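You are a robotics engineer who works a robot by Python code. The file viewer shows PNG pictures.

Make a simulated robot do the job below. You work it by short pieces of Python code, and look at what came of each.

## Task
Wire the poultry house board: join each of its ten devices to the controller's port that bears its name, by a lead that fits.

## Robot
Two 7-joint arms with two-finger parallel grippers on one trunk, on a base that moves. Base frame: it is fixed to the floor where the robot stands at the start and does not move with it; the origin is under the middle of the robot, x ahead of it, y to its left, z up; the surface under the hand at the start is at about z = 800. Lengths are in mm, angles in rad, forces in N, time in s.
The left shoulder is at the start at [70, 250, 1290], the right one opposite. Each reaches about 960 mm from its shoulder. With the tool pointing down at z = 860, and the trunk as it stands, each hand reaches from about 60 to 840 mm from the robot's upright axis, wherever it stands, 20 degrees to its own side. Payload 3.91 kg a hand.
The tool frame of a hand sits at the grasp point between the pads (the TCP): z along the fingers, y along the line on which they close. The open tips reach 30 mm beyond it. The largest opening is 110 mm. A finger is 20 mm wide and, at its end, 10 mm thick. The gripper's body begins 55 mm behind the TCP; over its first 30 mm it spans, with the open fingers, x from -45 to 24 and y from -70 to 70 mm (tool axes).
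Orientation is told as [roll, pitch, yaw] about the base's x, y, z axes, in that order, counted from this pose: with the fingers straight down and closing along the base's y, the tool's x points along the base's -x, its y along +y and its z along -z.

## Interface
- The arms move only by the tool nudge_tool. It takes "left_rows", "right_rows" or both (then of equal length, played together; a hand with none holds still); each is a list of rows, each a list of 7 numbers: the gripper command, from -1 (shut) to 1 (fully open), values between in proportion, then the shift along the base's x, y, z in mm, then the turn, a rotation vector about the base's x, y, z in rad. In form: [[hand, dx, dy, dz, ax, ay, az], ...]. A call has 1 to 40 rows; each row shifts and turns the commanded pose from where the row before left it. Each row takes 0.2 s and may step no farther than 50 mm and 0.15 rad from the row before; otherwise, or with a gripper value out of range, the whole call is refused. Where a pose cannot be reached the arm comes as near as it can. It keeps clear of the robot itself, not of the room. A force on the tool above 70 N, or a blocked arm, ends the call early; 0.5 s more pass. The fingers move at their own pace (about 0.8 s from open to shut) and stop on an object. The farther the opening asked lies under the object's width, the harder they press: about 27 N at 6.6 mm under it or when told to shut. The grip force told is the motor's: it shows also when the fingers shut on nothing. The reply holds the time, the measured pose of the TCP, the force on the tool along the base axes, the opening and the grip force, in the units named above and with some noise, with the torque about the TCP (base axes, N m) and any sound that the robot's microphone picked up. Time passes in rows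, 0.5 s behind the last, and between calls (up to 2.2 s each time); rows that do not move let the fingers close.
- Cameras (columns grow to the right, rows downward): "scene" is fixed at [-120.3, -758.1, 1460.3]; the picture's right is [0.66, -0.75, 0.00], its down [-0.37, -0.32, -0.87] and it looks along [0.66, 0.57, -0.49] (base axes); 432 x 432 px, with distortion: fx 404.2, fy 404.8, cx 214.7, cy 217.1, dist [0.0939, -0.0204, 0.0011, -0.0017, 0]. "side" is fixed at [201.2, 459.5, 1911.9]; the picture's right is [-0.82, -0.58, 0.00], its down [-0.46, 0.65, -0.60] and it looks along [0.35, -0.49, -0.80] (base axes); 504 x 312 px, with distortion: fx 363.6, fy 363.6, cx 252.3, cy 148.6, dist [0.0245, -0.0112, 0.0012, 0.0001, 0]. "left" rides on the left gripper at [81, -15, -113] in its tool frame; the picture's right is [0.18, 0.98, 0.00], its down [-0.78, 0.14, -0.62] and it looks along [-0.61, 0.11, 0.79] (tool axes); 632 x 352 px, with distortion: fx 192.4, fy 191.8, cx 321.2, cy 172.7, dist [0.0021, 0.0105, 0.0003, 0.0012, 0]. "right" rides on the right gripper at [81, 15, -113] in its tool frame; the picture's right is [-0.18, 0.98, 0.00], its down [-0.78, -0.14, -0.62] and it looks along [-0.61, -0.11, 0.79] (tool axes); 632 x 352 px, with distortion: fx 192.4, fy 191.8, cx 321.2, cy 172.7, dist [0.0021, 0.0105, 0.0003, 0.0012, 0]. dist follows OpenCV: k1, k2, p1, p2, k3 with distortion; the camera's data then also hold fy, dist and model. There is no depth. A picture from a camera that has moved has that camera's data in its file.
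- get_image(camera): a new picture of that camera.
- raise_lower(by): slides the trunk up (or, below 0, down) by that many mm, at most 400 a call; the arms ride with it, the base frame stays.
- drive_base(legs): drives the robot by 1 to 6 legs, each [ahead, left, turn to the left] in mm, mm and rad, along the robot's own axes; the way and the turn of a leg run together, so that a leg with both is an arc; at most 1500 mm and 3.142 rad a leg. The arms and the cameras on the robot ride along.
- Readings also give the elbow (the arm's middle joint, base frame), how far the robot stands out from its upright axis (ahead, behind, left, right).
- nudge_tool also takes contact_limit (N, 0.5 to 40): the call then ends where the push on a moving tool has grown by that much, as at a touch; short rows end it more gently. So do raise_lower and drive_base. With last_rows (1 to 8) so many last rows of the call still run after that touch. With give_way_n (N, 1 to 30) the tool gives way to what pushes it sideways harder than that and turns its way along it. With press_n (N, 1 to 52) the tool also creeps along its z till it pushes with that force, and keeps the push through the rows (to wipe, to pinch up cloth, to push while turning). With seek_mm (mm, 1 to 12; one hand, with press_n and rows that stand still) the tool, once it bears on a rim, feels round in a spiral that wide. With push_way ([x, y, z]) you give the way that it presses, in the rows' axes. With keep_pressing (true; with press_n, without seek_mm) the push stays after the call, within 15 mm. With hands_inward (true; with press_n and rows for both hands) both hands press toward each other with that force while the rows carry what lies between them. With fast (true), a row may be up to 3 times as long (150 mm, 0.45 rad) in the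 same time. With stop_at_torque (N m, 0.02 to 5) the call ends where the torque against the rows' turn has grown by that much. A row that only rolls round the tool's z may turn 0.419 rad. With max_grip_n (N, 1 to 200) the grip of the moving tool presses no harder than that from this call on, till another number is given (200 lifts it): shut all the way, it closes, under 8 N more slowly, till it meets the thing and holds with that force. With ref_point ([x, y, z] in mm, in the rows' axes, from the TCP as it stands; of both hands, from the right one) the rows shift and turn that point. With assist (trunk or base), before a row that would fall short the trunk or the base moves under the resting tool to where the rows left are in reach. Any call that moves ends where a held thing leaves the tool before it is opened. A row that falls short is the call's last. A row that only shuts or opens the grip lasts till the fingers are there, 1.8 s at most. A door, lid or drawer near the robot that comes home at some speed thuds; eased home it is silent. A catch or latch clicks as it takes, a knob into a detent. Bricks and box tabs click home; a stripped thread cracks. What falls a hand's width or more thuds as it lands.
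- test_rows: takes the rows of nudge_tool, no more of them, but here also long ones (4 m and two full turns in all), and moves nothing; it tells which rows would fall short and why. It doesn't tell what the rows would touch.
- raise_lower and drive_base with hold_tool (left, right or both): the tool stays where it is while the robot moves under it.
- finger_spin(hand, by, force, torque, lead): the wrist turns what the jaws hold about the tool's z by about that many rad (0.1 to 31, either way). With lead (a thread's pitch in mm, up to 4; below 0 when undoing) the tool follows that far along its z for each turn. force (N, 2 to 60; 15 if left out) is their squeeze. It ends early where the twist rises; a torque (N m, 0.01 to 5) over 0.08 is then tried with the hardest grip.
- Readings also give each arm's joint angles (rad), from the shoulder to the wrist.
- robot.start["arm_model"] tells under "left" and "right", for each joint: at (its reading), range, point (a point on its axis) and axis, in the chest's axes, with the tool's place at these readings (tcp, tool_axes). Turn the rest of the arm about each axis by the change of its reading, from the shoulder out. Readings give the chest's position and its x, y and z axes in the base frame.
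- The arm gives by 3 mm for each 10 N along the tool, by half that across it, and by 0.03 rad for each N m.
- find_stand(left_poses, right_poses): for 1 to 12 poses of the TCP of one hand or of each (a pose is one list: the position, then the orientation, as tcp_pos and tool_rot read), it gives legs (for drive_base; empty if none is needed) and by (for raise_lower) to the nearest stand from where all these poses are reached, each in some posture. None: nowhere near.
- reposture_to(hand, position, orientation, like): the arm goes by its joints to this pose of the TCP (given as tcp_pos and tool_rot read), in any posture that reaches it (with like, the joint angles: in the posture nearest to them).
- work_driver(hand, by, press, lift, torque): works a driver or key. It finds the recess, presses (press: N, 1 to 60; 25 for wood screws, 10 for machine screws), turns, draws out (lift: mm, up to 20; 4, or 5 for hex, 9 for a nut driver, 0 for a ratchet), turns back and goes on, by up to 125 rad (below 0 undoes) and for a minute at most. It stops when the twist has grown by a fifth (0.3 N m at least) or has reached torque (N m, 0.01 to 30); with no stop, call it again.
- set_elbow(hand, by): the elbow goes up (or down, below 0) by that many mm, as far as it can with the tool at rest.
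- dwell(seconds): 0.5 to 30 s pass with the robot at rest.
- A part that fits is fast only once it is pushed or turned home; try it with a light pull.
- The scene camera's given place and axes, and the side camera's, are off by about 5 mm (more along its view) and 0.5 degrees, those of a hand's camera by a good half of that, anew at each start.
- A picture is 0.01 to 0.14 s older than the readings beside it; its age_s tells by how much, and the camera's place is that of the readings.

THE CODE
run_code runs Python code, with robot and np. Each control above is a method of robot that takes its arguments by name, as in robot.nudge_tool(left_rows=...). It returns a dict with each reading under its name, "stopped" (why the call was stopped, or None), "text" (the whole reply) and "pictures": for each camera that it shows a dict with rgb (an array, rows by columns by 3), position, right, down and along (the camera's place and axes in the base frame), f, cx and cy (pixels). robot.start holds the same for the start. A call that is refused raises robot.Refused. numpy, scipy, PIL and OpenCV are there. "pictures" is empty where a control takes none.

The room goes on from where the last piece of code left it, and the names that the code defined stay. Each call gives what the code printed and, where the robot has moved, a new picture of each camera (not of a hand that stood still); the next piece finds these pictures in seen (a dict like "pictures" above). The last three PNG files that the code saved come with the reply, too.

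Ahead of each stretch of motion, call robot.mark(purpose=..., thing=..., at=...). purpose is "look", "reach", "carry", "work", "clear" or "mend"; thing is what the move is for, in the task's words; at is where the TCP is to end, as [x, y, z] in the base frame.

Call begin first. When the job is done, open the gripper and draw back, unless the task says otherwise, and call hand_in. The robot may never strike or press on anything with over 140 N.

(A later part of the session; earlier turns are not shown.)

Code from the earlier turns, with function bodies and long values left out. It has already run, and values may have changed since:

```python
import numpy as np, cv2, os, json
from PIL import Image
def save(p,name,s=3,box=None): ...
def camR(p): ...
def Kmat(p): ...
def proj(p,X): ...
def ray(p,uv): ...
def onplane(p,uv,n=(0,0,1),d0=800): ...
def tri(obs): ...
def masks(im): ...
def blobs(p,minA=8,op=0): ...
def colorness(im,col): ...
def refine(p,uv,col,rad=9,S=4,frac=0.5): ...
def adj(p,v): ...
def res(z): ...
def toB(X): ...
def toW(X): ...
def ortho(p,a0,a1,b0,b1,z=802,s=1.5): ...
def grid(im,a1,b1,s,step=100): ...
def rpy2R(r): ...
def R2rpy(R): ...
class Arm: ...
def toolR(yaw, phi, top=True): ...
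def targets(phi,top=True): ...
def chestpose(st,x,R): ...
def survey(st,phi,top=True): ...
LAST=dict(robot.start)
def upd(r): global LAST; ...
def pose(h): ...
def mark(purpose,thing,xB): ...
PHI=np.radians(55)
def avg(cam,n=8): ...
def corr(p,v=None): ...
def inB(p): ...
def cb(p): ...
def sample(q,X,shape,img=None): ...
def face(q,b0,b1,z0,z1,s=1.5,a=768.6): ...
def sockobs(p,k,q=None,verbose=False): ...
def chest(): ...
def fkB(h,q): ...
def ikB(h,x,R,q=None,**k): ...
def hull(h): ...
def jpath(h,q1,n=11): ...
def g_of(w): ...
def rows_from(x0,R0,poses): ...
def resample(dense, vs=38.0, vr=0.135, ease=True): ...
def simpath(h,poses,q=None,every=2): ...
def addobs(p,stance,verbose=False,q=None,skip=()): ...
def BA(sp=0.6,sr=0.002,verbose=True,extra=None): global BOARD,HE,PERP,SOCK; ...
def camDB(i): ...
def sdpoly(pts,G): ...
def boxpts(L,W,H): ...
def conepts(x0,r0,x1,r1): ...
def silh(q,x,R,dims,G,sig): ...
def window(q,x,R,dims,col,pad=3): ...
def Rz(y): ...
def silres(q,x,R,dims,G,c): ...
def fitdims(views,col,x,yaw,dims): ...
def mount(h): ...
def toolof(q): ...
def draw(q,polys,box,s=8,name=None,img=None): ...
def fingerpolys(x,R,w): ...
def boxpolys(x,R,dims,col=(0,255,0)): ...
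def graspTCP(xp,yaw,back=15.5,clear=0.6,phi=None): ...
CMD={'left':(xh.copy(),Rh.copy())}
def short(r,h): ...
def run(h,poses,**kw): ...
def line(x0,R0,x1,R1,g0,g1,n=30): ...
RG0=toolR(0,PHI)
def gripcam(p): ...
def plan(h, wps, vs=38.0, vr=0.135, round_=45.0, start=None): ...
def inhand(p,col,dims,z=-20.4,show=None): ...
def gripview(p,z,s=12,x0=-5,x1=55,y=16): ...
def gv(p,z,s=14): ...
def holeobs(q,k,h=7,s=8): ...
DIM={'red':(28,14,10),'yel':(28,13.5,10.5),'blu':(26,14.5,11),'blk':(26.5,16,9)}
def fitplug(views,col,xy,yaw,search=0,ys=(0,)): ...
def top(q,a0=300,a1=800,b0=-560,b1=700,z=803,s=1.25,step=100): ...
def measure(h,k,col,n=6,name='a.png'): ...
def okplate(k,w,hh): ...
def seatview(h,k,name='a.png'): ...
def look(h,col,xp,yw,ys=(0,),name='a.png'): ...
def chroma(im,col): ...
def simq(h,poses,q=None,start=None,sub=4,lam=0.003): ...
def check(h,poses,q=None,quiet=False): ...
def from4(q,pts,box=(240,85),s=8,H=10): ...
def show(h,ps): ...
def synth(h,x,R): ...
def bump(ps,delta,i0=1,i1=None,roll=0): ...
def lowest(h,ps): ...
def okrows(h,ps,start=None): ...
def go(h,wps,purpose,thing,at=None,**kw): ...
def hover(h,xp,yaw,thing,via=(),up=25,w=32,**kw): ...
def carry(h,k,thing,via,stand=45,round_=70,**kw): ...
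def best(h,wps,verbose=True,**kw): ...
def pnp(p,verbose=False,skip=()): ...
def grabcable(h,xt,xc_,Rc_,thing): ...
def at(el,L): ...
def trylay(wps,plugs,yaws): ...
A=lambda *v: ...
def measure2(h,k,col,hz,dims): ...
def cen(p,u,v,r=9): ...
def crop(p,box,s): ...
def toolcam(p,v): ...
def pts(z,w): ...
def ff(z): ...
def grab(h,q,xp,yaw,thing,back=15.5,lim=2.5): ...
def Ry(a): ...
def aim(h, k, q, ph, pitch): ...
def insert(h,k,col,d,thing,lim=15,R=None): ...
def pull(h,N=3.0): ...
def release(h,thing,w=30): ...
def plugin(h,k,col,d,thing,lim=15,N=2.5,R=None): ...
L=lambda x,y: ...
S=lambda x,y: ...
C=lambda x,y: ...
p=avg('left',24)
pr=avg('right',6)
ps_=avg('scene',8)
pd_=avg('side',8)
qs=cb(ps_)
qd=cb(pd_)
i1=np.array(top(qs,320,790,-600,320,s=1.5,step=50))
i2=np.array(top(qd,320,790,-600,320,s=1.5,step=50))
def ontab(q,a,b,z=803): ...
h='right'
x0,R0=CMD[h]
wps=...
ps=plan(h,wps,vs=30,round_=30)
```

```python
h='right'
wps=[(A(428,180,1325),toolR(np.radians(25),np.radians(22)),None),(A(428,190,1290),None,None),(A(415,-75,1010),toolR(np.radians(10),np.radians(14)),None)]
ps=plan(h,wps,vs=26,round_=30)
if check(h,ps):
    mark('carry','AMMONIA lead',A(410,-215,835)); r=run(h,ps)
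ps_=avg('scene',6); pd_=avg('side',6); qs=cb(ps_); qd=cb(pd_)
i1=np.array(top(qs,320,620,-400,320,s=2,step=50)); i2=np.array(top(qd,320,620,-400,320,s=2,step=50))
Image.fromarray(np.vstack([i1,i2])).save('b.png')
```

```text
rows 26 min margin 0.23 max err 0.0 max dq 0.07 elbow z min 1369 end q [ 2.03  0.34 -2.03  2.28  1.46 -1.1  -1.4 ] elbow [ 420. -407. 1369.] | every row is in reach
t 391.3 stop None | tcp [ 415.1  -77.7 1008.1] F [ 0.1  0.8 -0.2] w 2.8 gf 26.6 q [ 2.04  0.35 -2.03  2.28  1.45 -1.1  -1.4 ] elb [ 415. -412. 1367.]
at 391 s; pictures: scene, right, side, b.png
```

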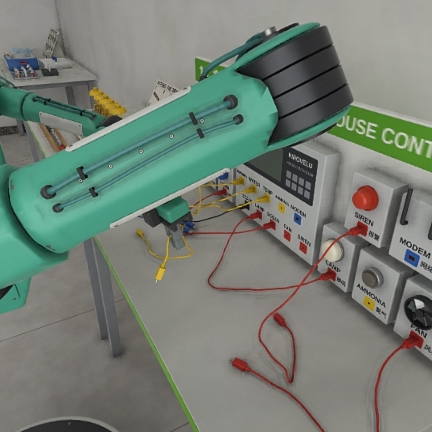

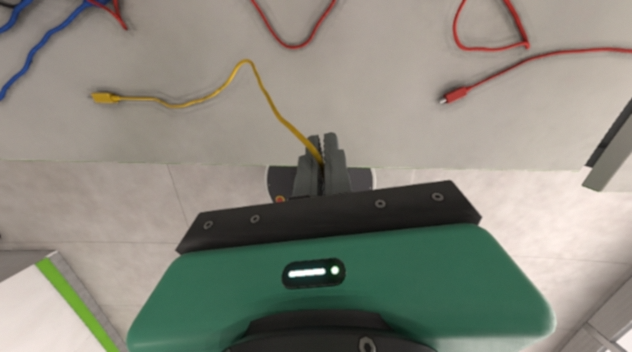

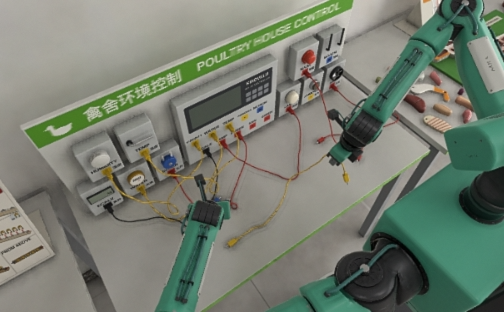

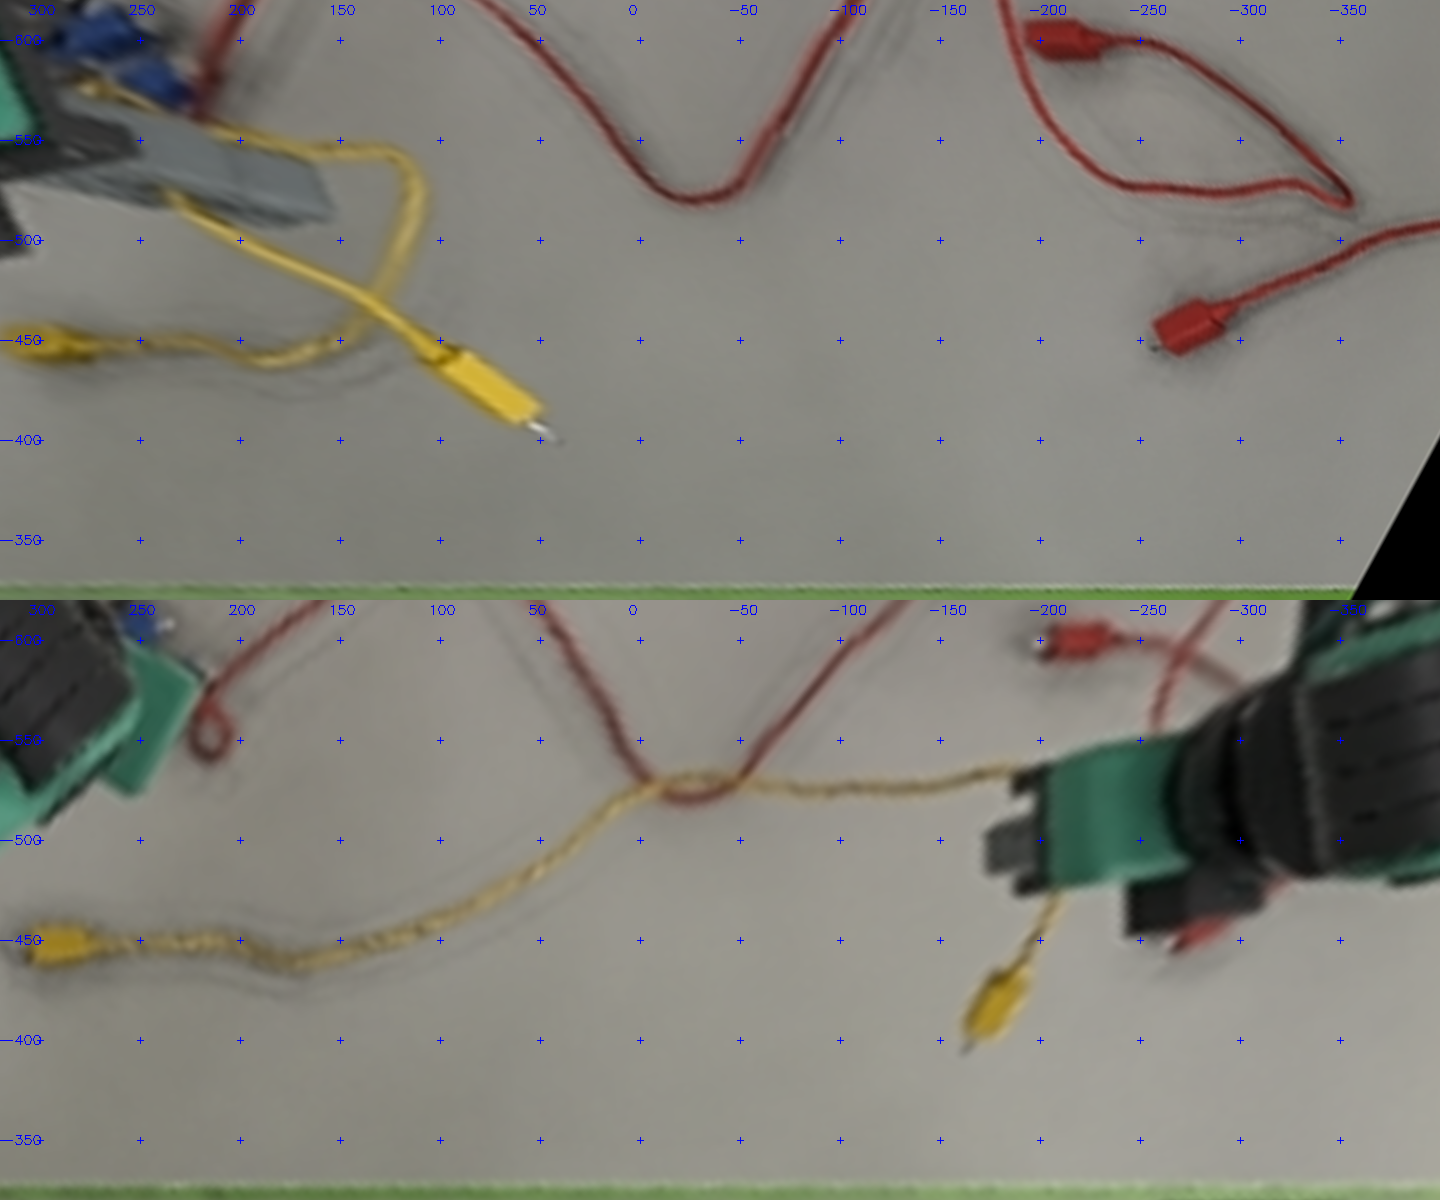

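```python
print(tri([ontab(qs,400,40),ontab(qd,393,-160)]).round())
wps=[(A(440,-95,915),toolR(np.radians(-30),np.radians(10)),None),(A(447,-150,862),toolR(np.radians(-42),np.radians(8)),None),(A(448,-180,838),toolR(np.radians(-45),np.radians(8)),None)]
ps=plan(h,wps,vs=22,round_=30)
if check(h,ps):
    r=run(h,ps)
ps_=avg('scene',6); pd_=avg('side',6); qs=cb(ps_); qd=cb(pd_)
i1=np.array(top(qs,320,620,-400,340,s=2,step=50)); i2=np.array(top(qd,320,620,-400,340,s=2,step=50))
Image.fromarray(np.vstack([i1,i2])).save('b.png')
```

```text
[357. -94. 914.]
rows 12 min margin 0.25 max err 0.0 max dq 0.12 elbow z min 1249 end q [ 1.73  0.47 -2.29  2.1   1.23 -1.05 -0.65] elbow [ 432. -458. 1249.] | every row is in reach
t 394.2 stop None | tcp [ 447.8 -181.4  840. ] F [-0.4 -0.4 -0.6] w 2.8 gf 27.0 q [ 1.68  0.51 -2.23  2.1   1.21 -1.11 -0.67] elb [ 425. -475. 1230.]
at 394 s; pictures: scene, right, side, b.png
```

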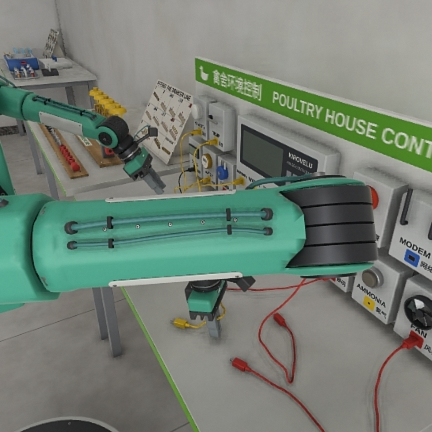

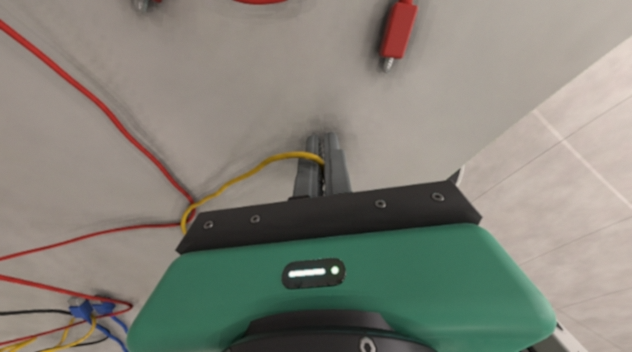

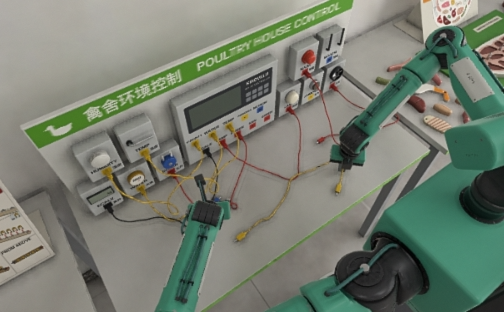

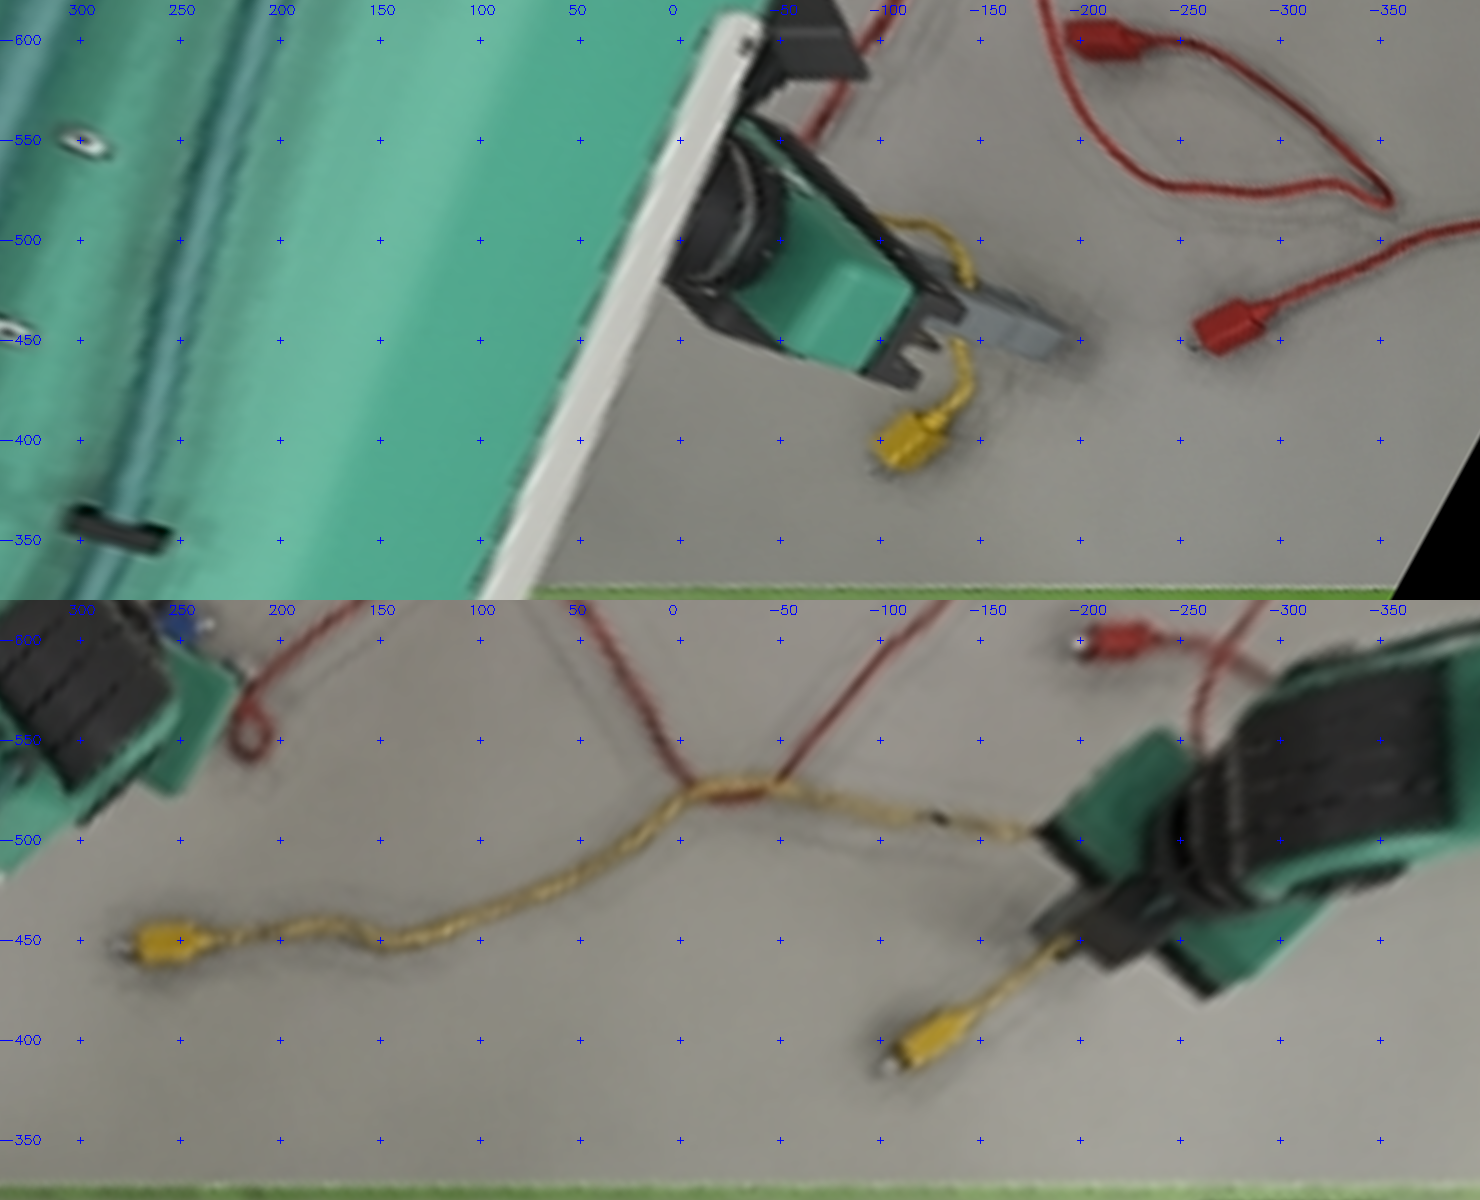

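```python
R0=CMD[h][1]
r=run(h,plan(h,[(A(420,-203,837),R0,None)],vs=18))
mark('clear','AMMONIA lead',A(420,-203,905))
r=run(h,[(CMD[h][0],R0,g_of(20))]+plan(h,[(A(420,-200,905),R0,g_of(20))],vs=25,start=(CMD[h][0],R0,g_of(20))))
ps_=avg('scene',6); pd_=avg('side',6); qs=cb(ps_); qd=cb(pd_)
i1=np.array(top(qs,320,620,-400,340,s=2,step=50)); i2=np.array(top(qd,320,620,-400,340,s=2,step=50))
Image.fromarray(np.vstack([i1,i2])).save('b.png')
```

```text
t 395.2 stop None | tcp [ 420.4 -203.5  840.7] F [-0.5  0.3 -0.6] w 2.8 gf 27.0 q [ 1.64  0.6  -2.21  2.2   1.14 -1.17 -0.65] elb [ 406. -506. 1219.]
t 396.9 stop None | tcp [ 418.5 -202.2  907.9] F [0.8 0.5 0. ] w 20.0 gf 0.1 q [ 1.76  0.64 -2.13  2.28  1.29 -1.24 -0.69] elb [ 398. -520. 1255.]
at 397 s; pictures: scene, right, side, b.png
```

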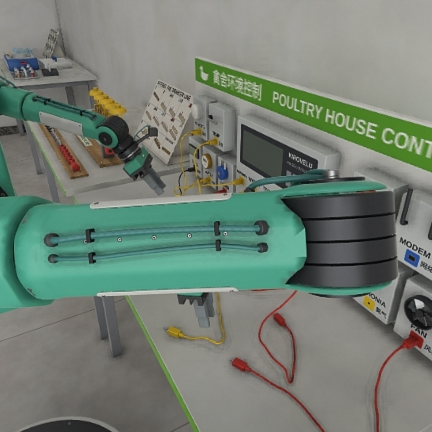

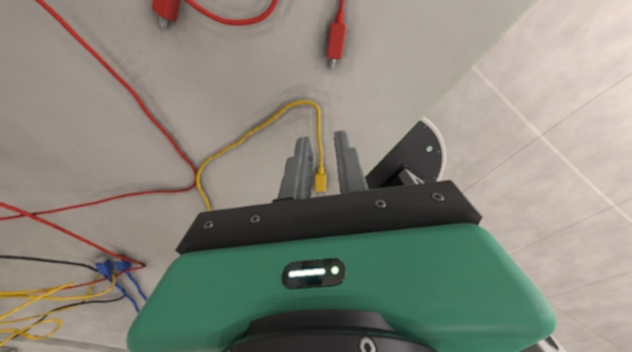

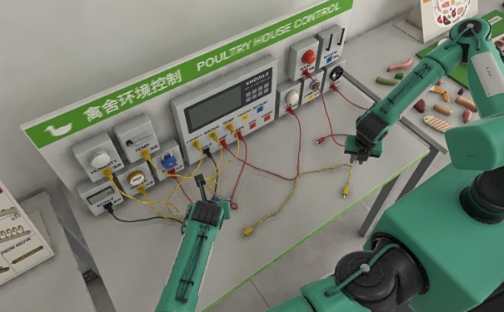

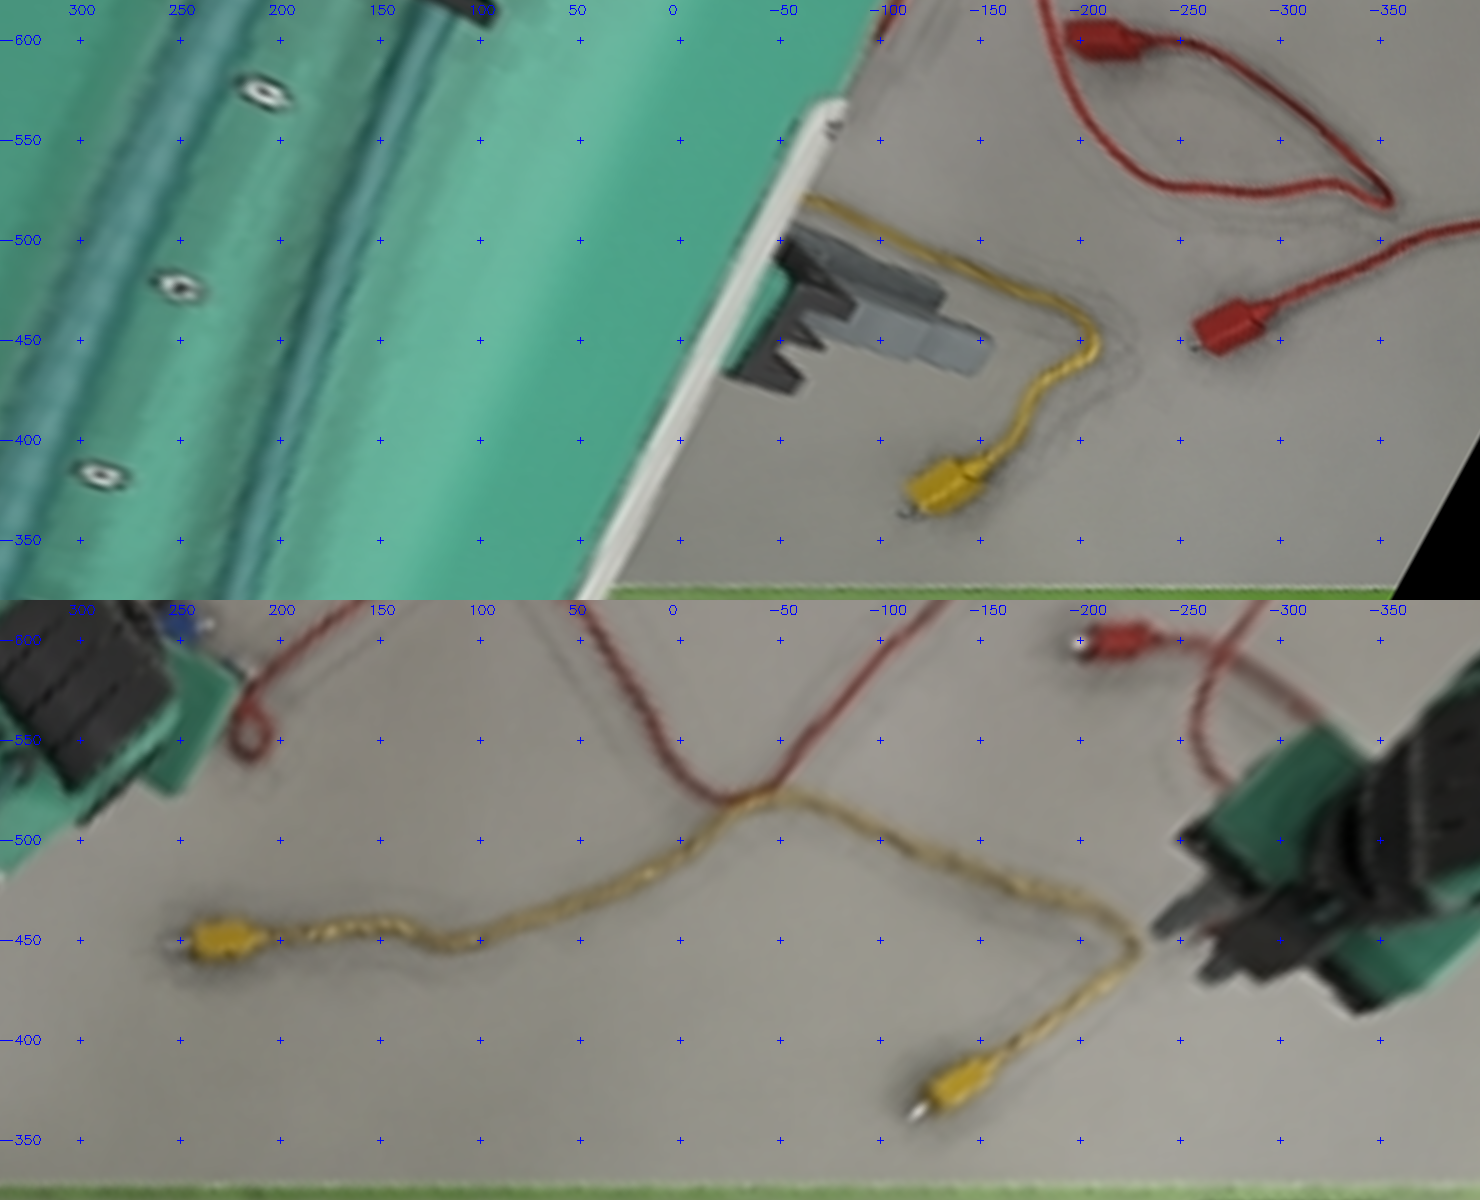

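```python
pr=avg('right',8); qr=pnp(pr,True); print(DIM)
R3=fitplug([qs,qd],'red',(598,-197),np.radians(92)); R4=fitplug([qs,qd,qr],'red',(450,-262),np.radians(118))
P2=fitplug([qs,qd],'yel',(370,-122),np.radians(120)); P1=fitplug([qd],'yel',(450,245),np.radians(90))
for n,v in(('R3',R3),('R4',R4),('P2',P2),('P1',P1)): print(n,v[0].round(1),round(np.degrees(v[1]),1),round(v[2],3))
draw(qr,boxpolys(R4[0],Rz(R4[1]),DIM['red'])+boxpolys(R3[0],Rz(R3[1]),DIM['red']),(130,0,380,100),6,'a.png')
# hanging SIREN cable
for (a1,b1),cands in (((600,-188),[(a,b) for a,b in ((540,-262),(560,-257),(580,-260),(600,-270),(620,-283),(650,-303))]),):
    for a,b in cands:
        X=tri([ontab(qs,a1,b1),ontab(qd,a,b)]); print((a,b),X.round(),np.linalg.norm(proj(qs,X[None])[0]-ontab(qs,a1,b1)[1]).round(1))
```

```text
pnp [] [] [-0.126 -0.486  0.096 -0.     0.     0.   ]  cam-reading [-0.3  0.2 -0.7]
{'red': (28, 14, 10), 'yel': (28, 14, 10), 'blu': (28, 14, 10.5), 'blk': (28, 14, 10)}
R3 [ 598.1 -200.4  805.8] 89.8 0.202
R4 [ 450.2 -263.4  805.8] 116.6 0.189
P2 [ 369.1 -124.3  805.8] 123.2 0.132
P1 [448.  243.5 805.8] 93.5 0.119
(540, -262) [ 540. -237.  854.] 10.1
(560, -257) [ 552. -231.  849.] 6.2
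(580, -260) [ 562. -230.  850.] 2.2
(600, -270) [ 568. -232.  856.] 1.9
(620, -283) [ 574. -235.  863.] 6.0
(650, -303) [ 581. -240.  875.] 12.0
at 397 s; pictures: a.png
```

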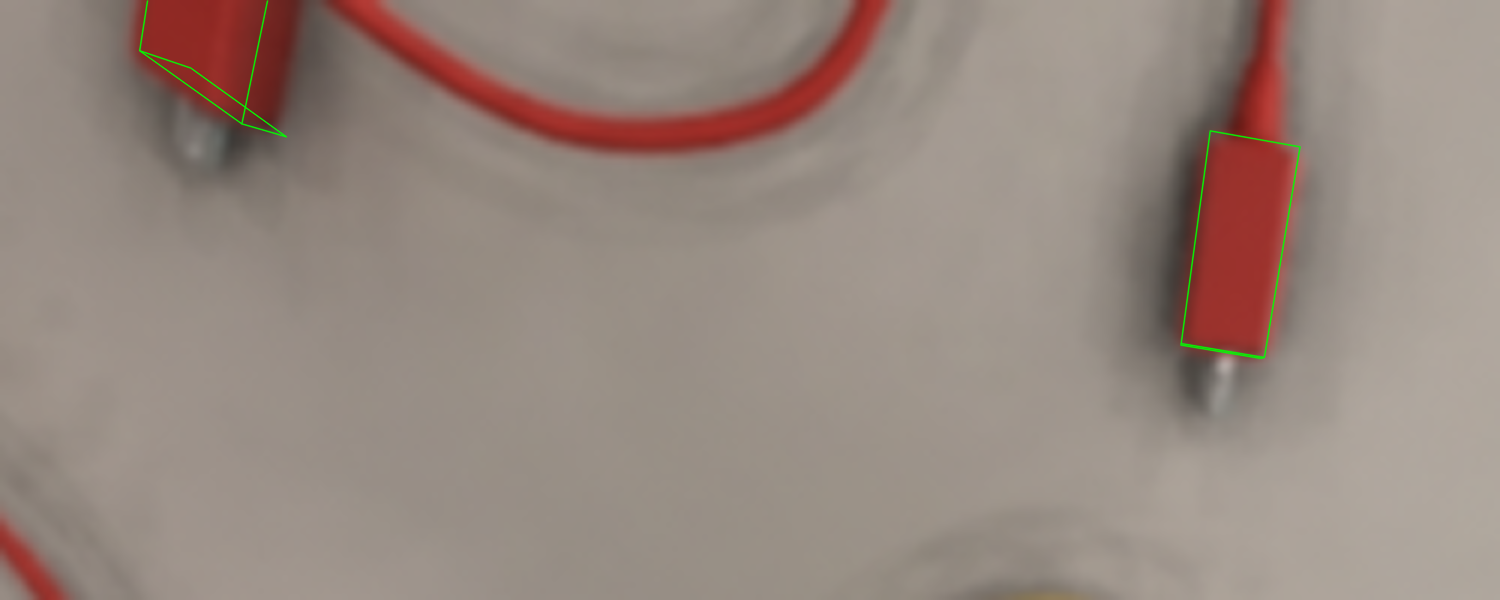

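```python
h='right'; xp,yw=R3[0],R3[1]; xg,Rg=graspTCP(xp,yw)
via=[(A(500,-205,960),toolR(np.radians(25),np.radians(25)),None),(A(598,-215,955),toolR(yw,np.radians(50)),None)]
ps=best(h,via+[(xg+[0,0,25],Rg,g_of(30))],round_=45); check(h,ps); show(h,ps)
```

```text
pitch 19.5 cost 4.43
rows 24 min margin 0.12 max err 0.0 max dq 0.17 elbow z min 1207 end q [ 1.62  0.76 -2.34  1.52 -0.02  0.68 -2.02] elbow [ 373. -554. 1207.] | every row is in reach
[ 424. -200.  908.] [ 1.77  0.64 -2.14  2.27  1.28 -1.24 -0.75] 0.06 0.0 [ 400. -514. 1260.]
[ 432. -201.  913.] [ 1.79  0.63 -2.15  2.27  1.26 -1.23 -0.86] 0.11 0.0 [ 400. -512. 1267.]
[ 440. -201.  919.] [ 1.81  0.61 -2.17  2.29  1.18 -1.25 -0.92] 0.08 0.0 [ 402. -506. 1275.]
[ 448. -202.  924.] [ 1.84  0.61 -2.19  2.32  1.09 -1.25 -0.98] 0.09 0.0 [ 402. -504. 1282.]
[ 456. -202.  929.] [ 1.85  0.61 -2.22  2.34  0.98 -1.25 -1.04] 0.1 0.0 [ 400. -505. 1288.]
[ 463. -203.  935.] [ 1.87  0.62 -2.25  2.36  0.87 -1.22 -1.1 ] 0.11 0.0 [ 396. -510. 1292.]
[ 471. -203.  940.] [ 1.89  0.65 -2.28  2.38  0.76 -1.19 -1.17] 0.11 0.0 [ 389. -519. 1295.]
[ 479. -204.  944.] [ 1.9   0.69 -2.31  2.39  0.64 -1.12 -1.25] 0.11 0.0 [ 379. -531. 1295.]
[ 488. -204.  948.] [ 1.91  0.73 -2.34  2.39  0.54 -1.04 -1.33] 0.11 0.0 [ 367. -546. 1294.]
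[ 496. -205.  951.] [ 1.92  0.78 -2.37  2.38  0.44 -0.93 -1.41] 0.11 0.0 [ 354. -561. 1293.]
[ 505. -206.  954.] [ 1.93  0.83 -2.4   2.36  0.36 -0.8  -1.49] 0.13 0.0 [ 340. -575. 1291.]
[ 514. -207.  956.] [ 1.94  0.88 -2.42  2.32  0.28 -0.66 -1.56] 0.14 0.0 [ 327. -588. 1287.]
[ 524. -207.  957.] [ 1.94  0.91 -2.43  2.28  0.22 -0.51 -1.62] 0.15 0.0 [ 317. -597. 1283.]
[ 533. -208.  958.] [ 1.94  0.93 -2.44  2.22  0.17 -0.35 -1.67] 0.16 0.0 [ 310. -602. 1281.]
[ 543. -209.  958.] [ 1.93  0.94 -2.44  2.15  0.13 -0.18 -1.71] 0.17 0.0 [ 308. -604. 1279.]
[ 553. -210.  957.] [ 1.93  0.93 -2.43  2.07  0.09 -0.02 -1.74] 0.16 0.0 [ 311. -603. 1277.]
[ 562. -211.  956.] [ 1.91  0.92 -2.42  1.99  0.06  0.14 -1.77] 0.16 0.0 [ 317. -599. 1276.]
[ 571. -213.  954.] [ 1.89  0.89 -2.41  1.91  0.04  0.3  -1.8 ] 0.16 0.0 [ 325. -592. 1274.]
[ 578. -214.  951.] [ 1.87  0.86 -2.4   1.82  0.01  0.45 -1.83] 0.15 0.0 [ 336. -584. 1271.]
[ 584. -215.  947.] [ 1.84  0.82 -2.39  1.73 -0.01  0.59 -1.87] 0.14 0.0 [ 348. -574. 1267.]
[ 595. -220.  930.] [ 1.79  0.79 -2.37  1.64 -0.02  0.68 -1.91] 0.09 0.0 [ 361. -563. 1255.]
[ 598. -227.  893.] [ 1.71  0.77 -2.36  1.59 -0.02  0.68 -1.96] 0.08 0.0 [ 368. -559. 1234.]
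[ 598. -232.  864.] [ 1.66  0.76 -2.36  1.55 -0.02  0.67 -1.99] 0.05 0.0 [ 373. -554. 1219.]
[ 598. -235.  851.] [ 1.62  0.76 -2.34  1.52 -0.02  0.68 -2.02] 0.04 0.0 [ 373. -554. 1207.]
at 397 s; pictures: scene, side
```

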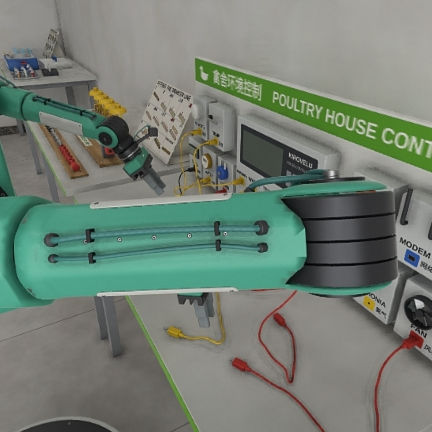

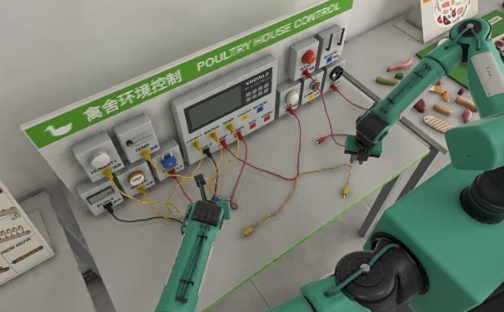

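```python
mark('reach','SIREN lead',xg); r=run(h,ps)
q,xp,yw=look(h,'red',xp,yw)
```

```text
t 402.8 stop None | tcp [ 596.9 -238.4  854.6] F [-0.6 -0.6  0.1] w 28.9 gf 0.0 q [ 1.54  0.81 -2.2   1.51 -0.19  0.7  -1.89] elb [ 356. -567. 1190.]
pnp [] [] [-1.199  0.643 -0.144  0.     0.001  0.   ]  cam-reading [ 1.   0.4 -1.1]
plug [ 595.9 -198.5  805.8] yaw 108.7 fit 0.152 tool [ 598.  -238.   853.5]
at 403 s; pictures: scene, right, side, a.png
```

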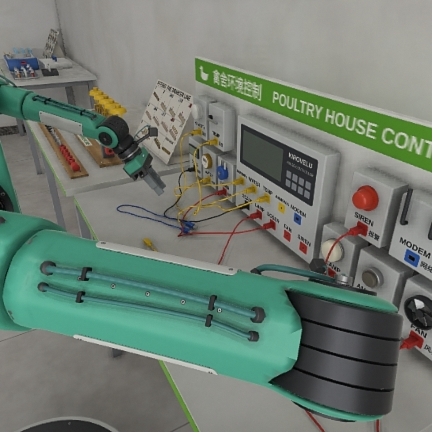

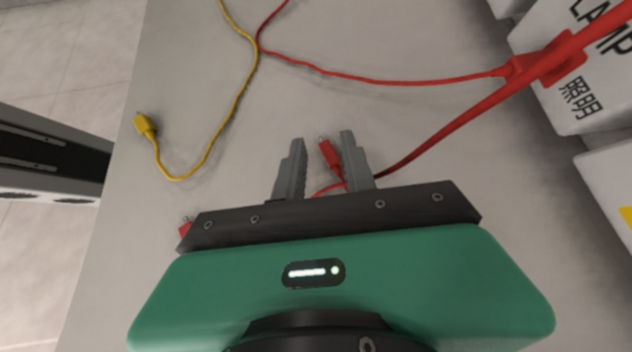

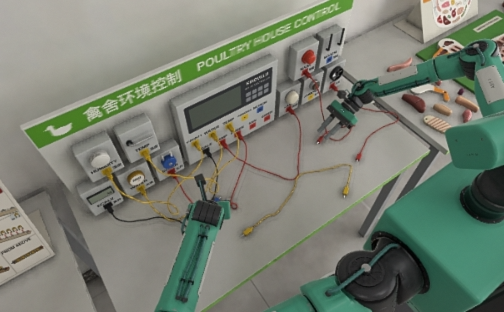

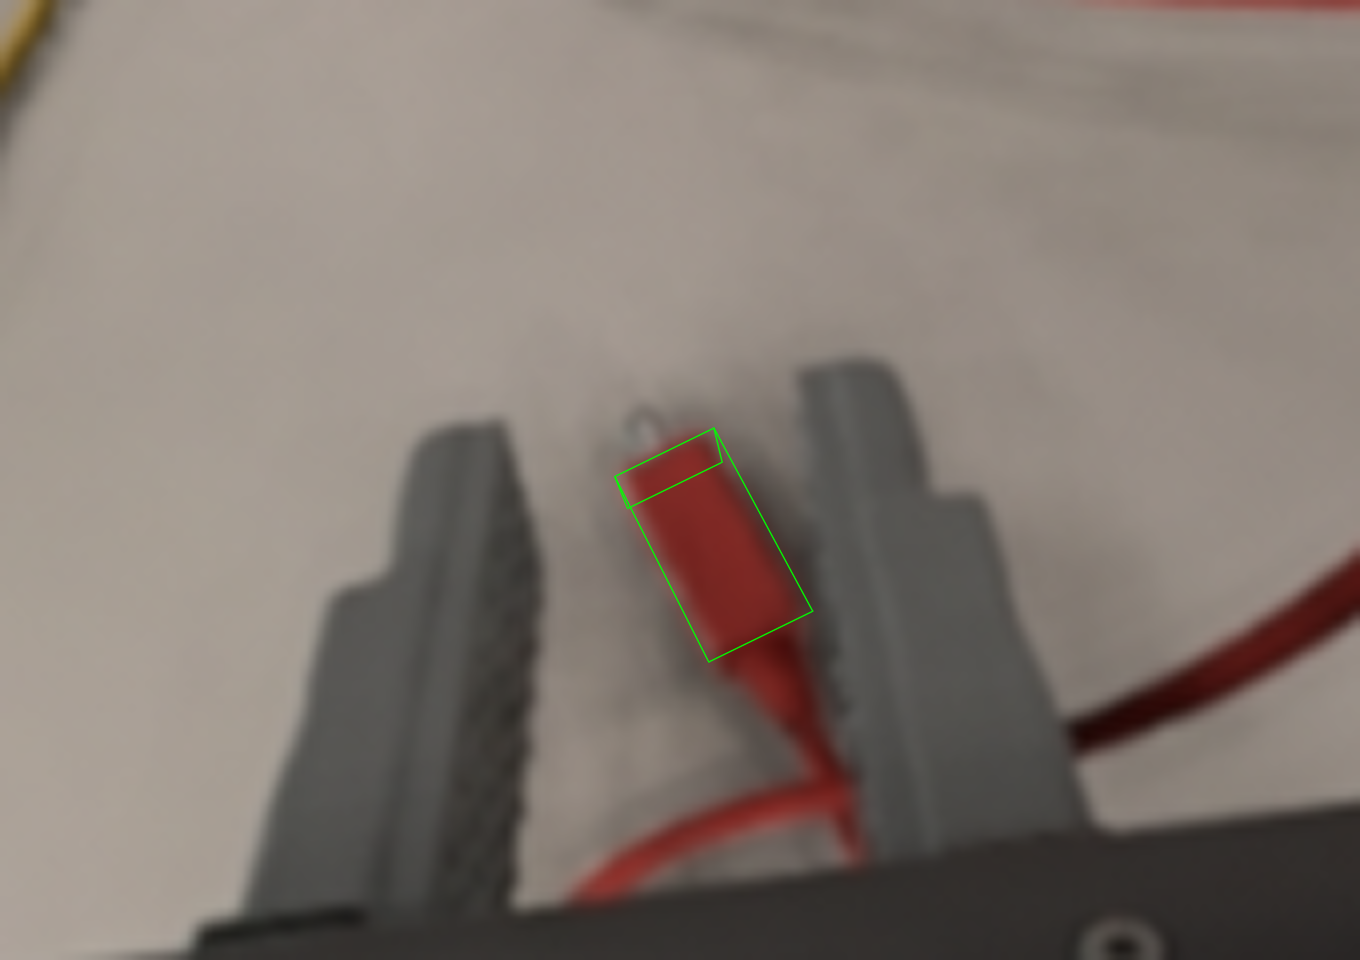

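```python
ok=grab(h,q,xp,yw,'SIREN lead',back=16.3); print(ok,LAST['right_grip_width'])
p=avg(h,4); save(p,'a.png',7,(240,85,410,205))
```

```text
grab correction [9.2 6.2 0. ] turn 18.9 deg down -28.9
t 405.4 stop stopped in row 10 (right hand): the force on the tool changed by as much as was asked; the commanded pose now lies on the row's line, as far along as the tool got | tcp [ 607.2 -228.9  825.2] F [-0.6  0.2  0.4] w 28.9 gf 0.0 q [ 1.46  0.65 -2.17  1.24 -0.25  1.04 -2.05] elb [ 395. -520. 1157.]
   >> stopped in row 10 (right hand): the force on the tool changed by as much as was asked; the commanded pose now lies on the row's line, as far along as the tool got
t 405.9 stop None | tcp [ 607.8 -229.7  826.3] F [-0.4  0.5  0.8] w 11.4 gf 26.6 q [ 1.46  0.65 -2.17  1.24 -0.25  1.04 -2.05] elb [ 398. -518. 1164.]
True 11.4
at 406 s; pictures: scene, right, side, a.png
```

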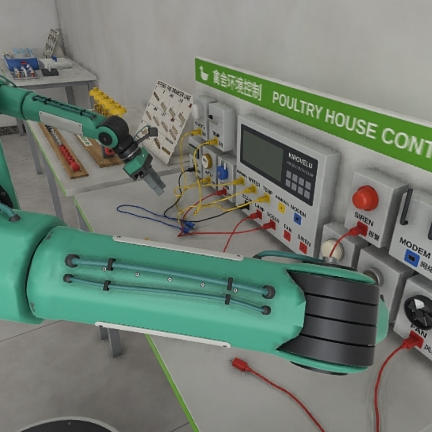

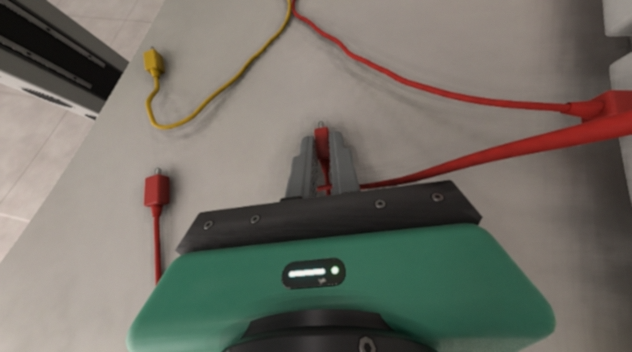

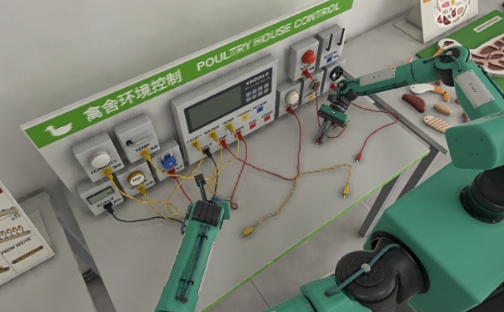

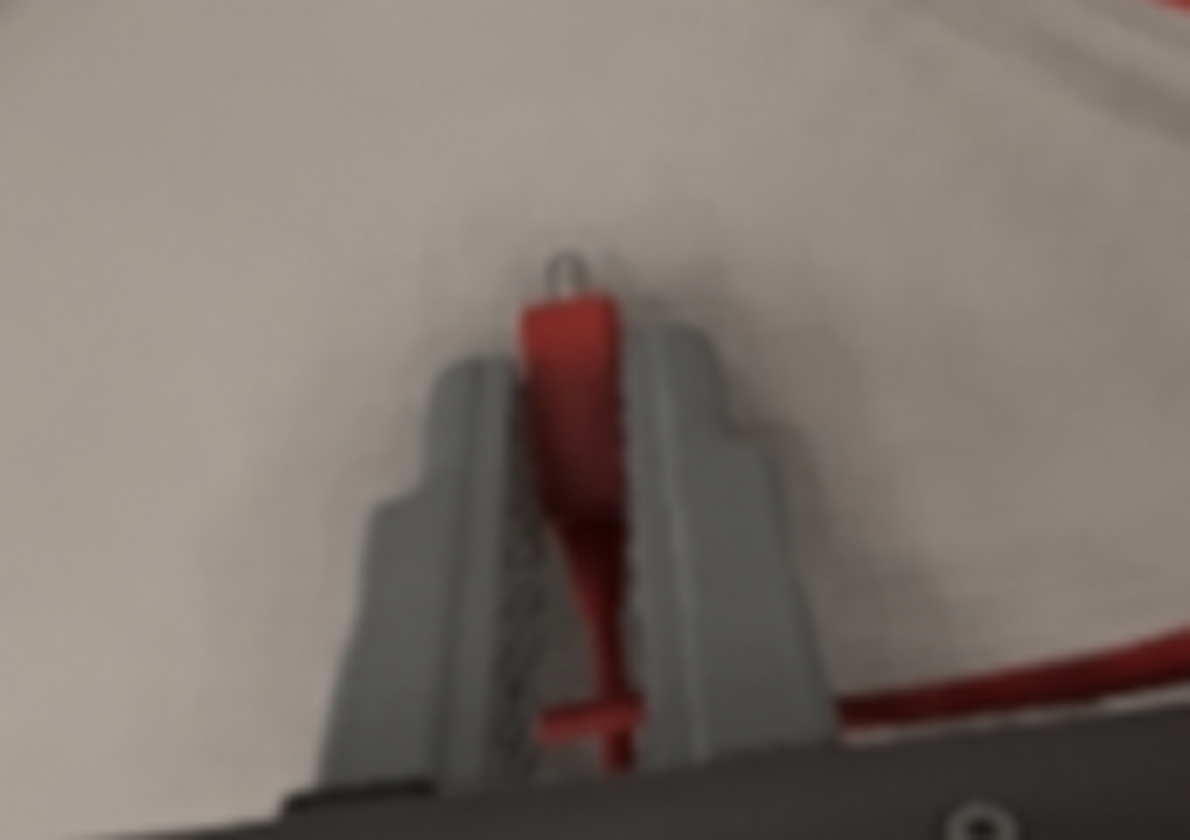

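```python
k='cSIR'; x0,R0=CMD[h]
r=carry(h,k,'SIREN lead',via=[(x0+[-3,12,60],R0,None),(A(590,-130,905),toolR(np.radians(55),PHI),None),(A(635,-82,895),RG0,None)],stand=45,round_=60)
if r is not None: d,q=measure2(h,k,'red',-17,(28,11.5,14))
```

```text
rows 19 min margin 0.31 max err 0.0 max dq 0.18 elbow z min 1169 end q [ 1.49  0.32 -2.04  1.67  0.36 -1.17 -1.24] elbow [ 458. -398. 1169.] | every row is in reach
t 410.8 stop None | tcp [690.4 -84.  884.8] F [ 0.3  0.2 -0.4] w 11.3 gf 27.5 q [ 1.52  0.32 -2.06  1.68  0.37 -1.16 -1.24] elb [ 451. -401. 1170.]
pnp ['cAMM', 'cMOD', 'cFAN', 'cSIR', 'dAMM'] [] [ 0.716 -1.283  1.204  0.001  0.001  0.002] max px 0.20 cam-reading [ 0.2 -0.3 -2. ]
hole off [ 0.    0.33 -0.35] 5.7 5.9
in hand [ 35.96  -0.29 -17.  ] w 11.2 | tool [690.6 -84.4 882.8] rot err [ 0.001 -0.002  0.009] | to go [41.67  3.91 -1.36]
at 411 s; pictures: scene, right, side, a.png
```

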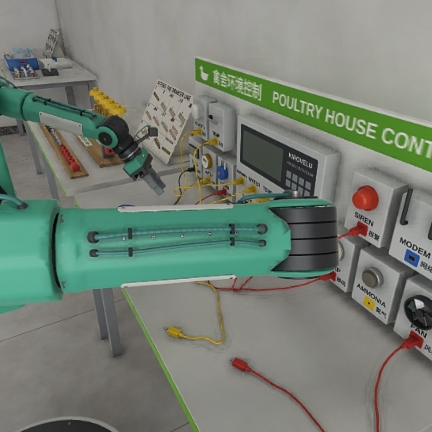

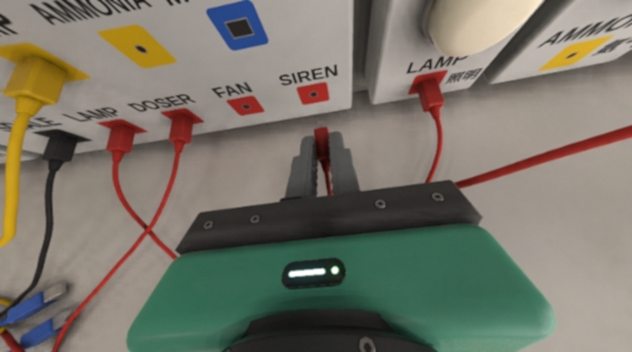

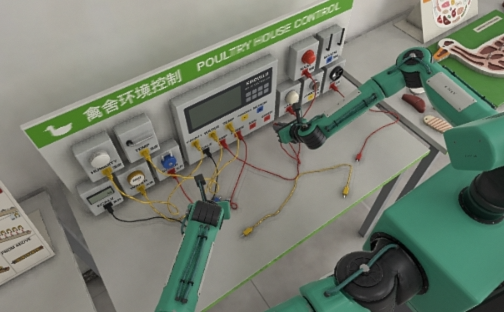

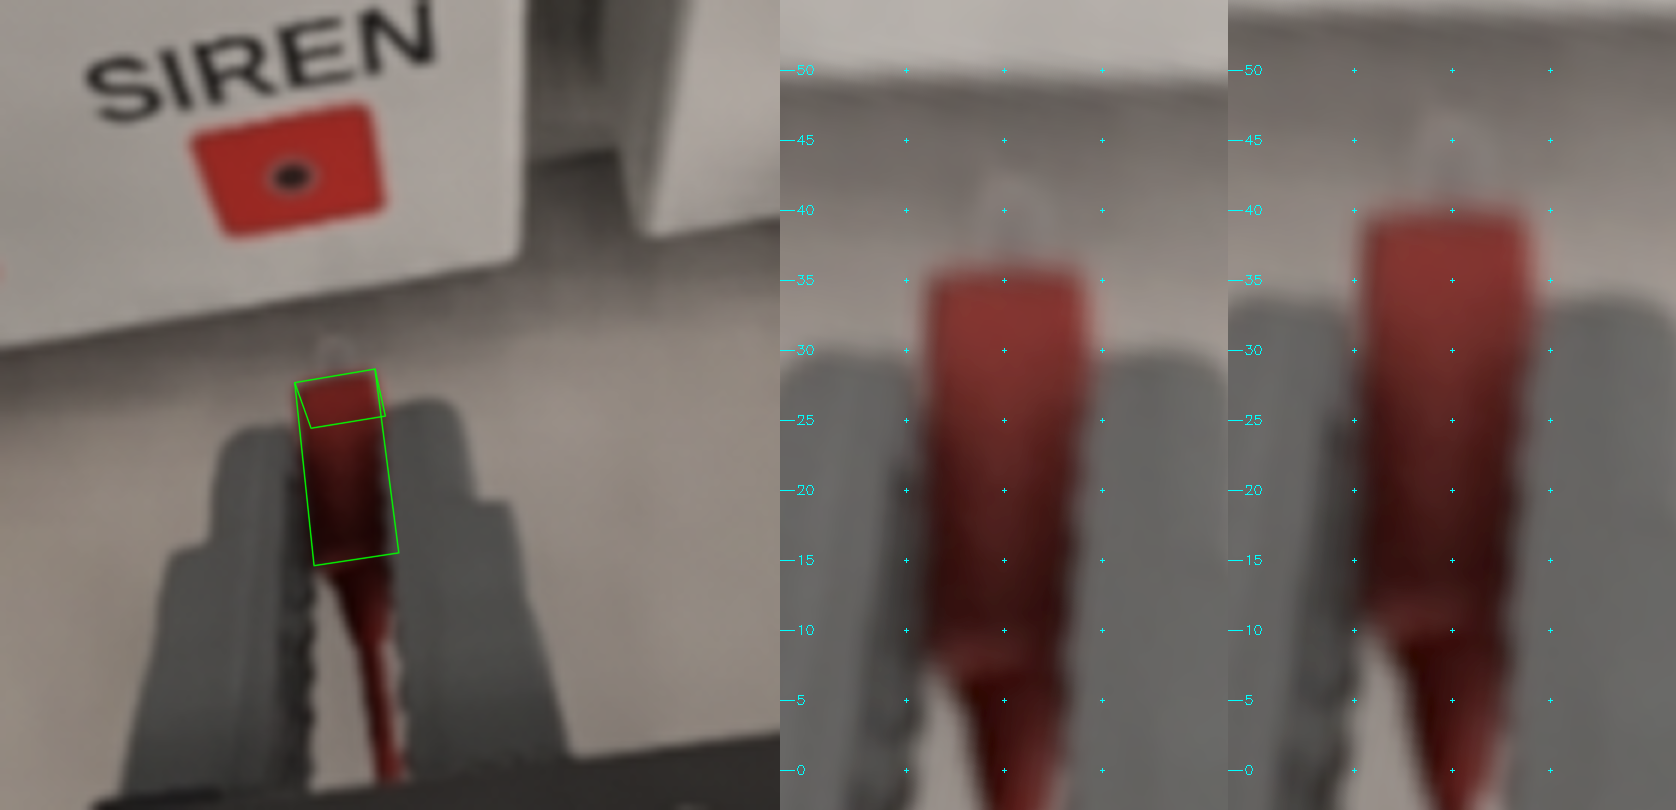

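```python
ok,q=plugin(h,k,'red',d,'SIREN lead'); print(ok)
```

```text
t 413.9 stop stopped in row 10 (right hand): the force on the tool changed by as much as was asked; the commanded pose now lies on the row's line, as far along as the tool got | tcp [730.3 -79.4 882.9] F [-2.2 -0.4  1.4] w 11.3 gf 26.7 q [ 1.5   0.28 -2.04  1.53  0.41 -1.07 -1.3 ] elb [ 459. -384. 1168.]
   >> heard: snap
   >> stopped in row 10 (right hand): the force on the tool changed by as much as was asked; the commanded pose now lies on the row's line, as far along as the tool got
went 39.8 of 41.7 snap
pnp ['cAMM', 'cMOD', 'cFAN', 'dAMM'] [] [ 0.711 -1.135  0.092  0.    -0.002  0.001] max px 0.09 cam-reading [ 1.2 -0.7 -1.4]
tool [731.5 -80.1 881.5] rel socket [ 36.8  -0.4 -16.7]
t 414.6 stop None | tcp [730.2 -79.3 882.7] F [ 1.2 -1.9  0.2] w 11.3 gf 26.7 q [ 1.5   0.28 -2.04  1.54  0.4  -1.08 -1.29] elb [ 457. -387. 1168.]
   >> left_mean force: [-0.01, -0.36, -0.28]
   >> right_mean force: [0.03, -2.62, 0.74]
pull 1.2 N, moved -0.0 of -2.2
True
at 415 s; pictures: scene, right, side, a.png
```

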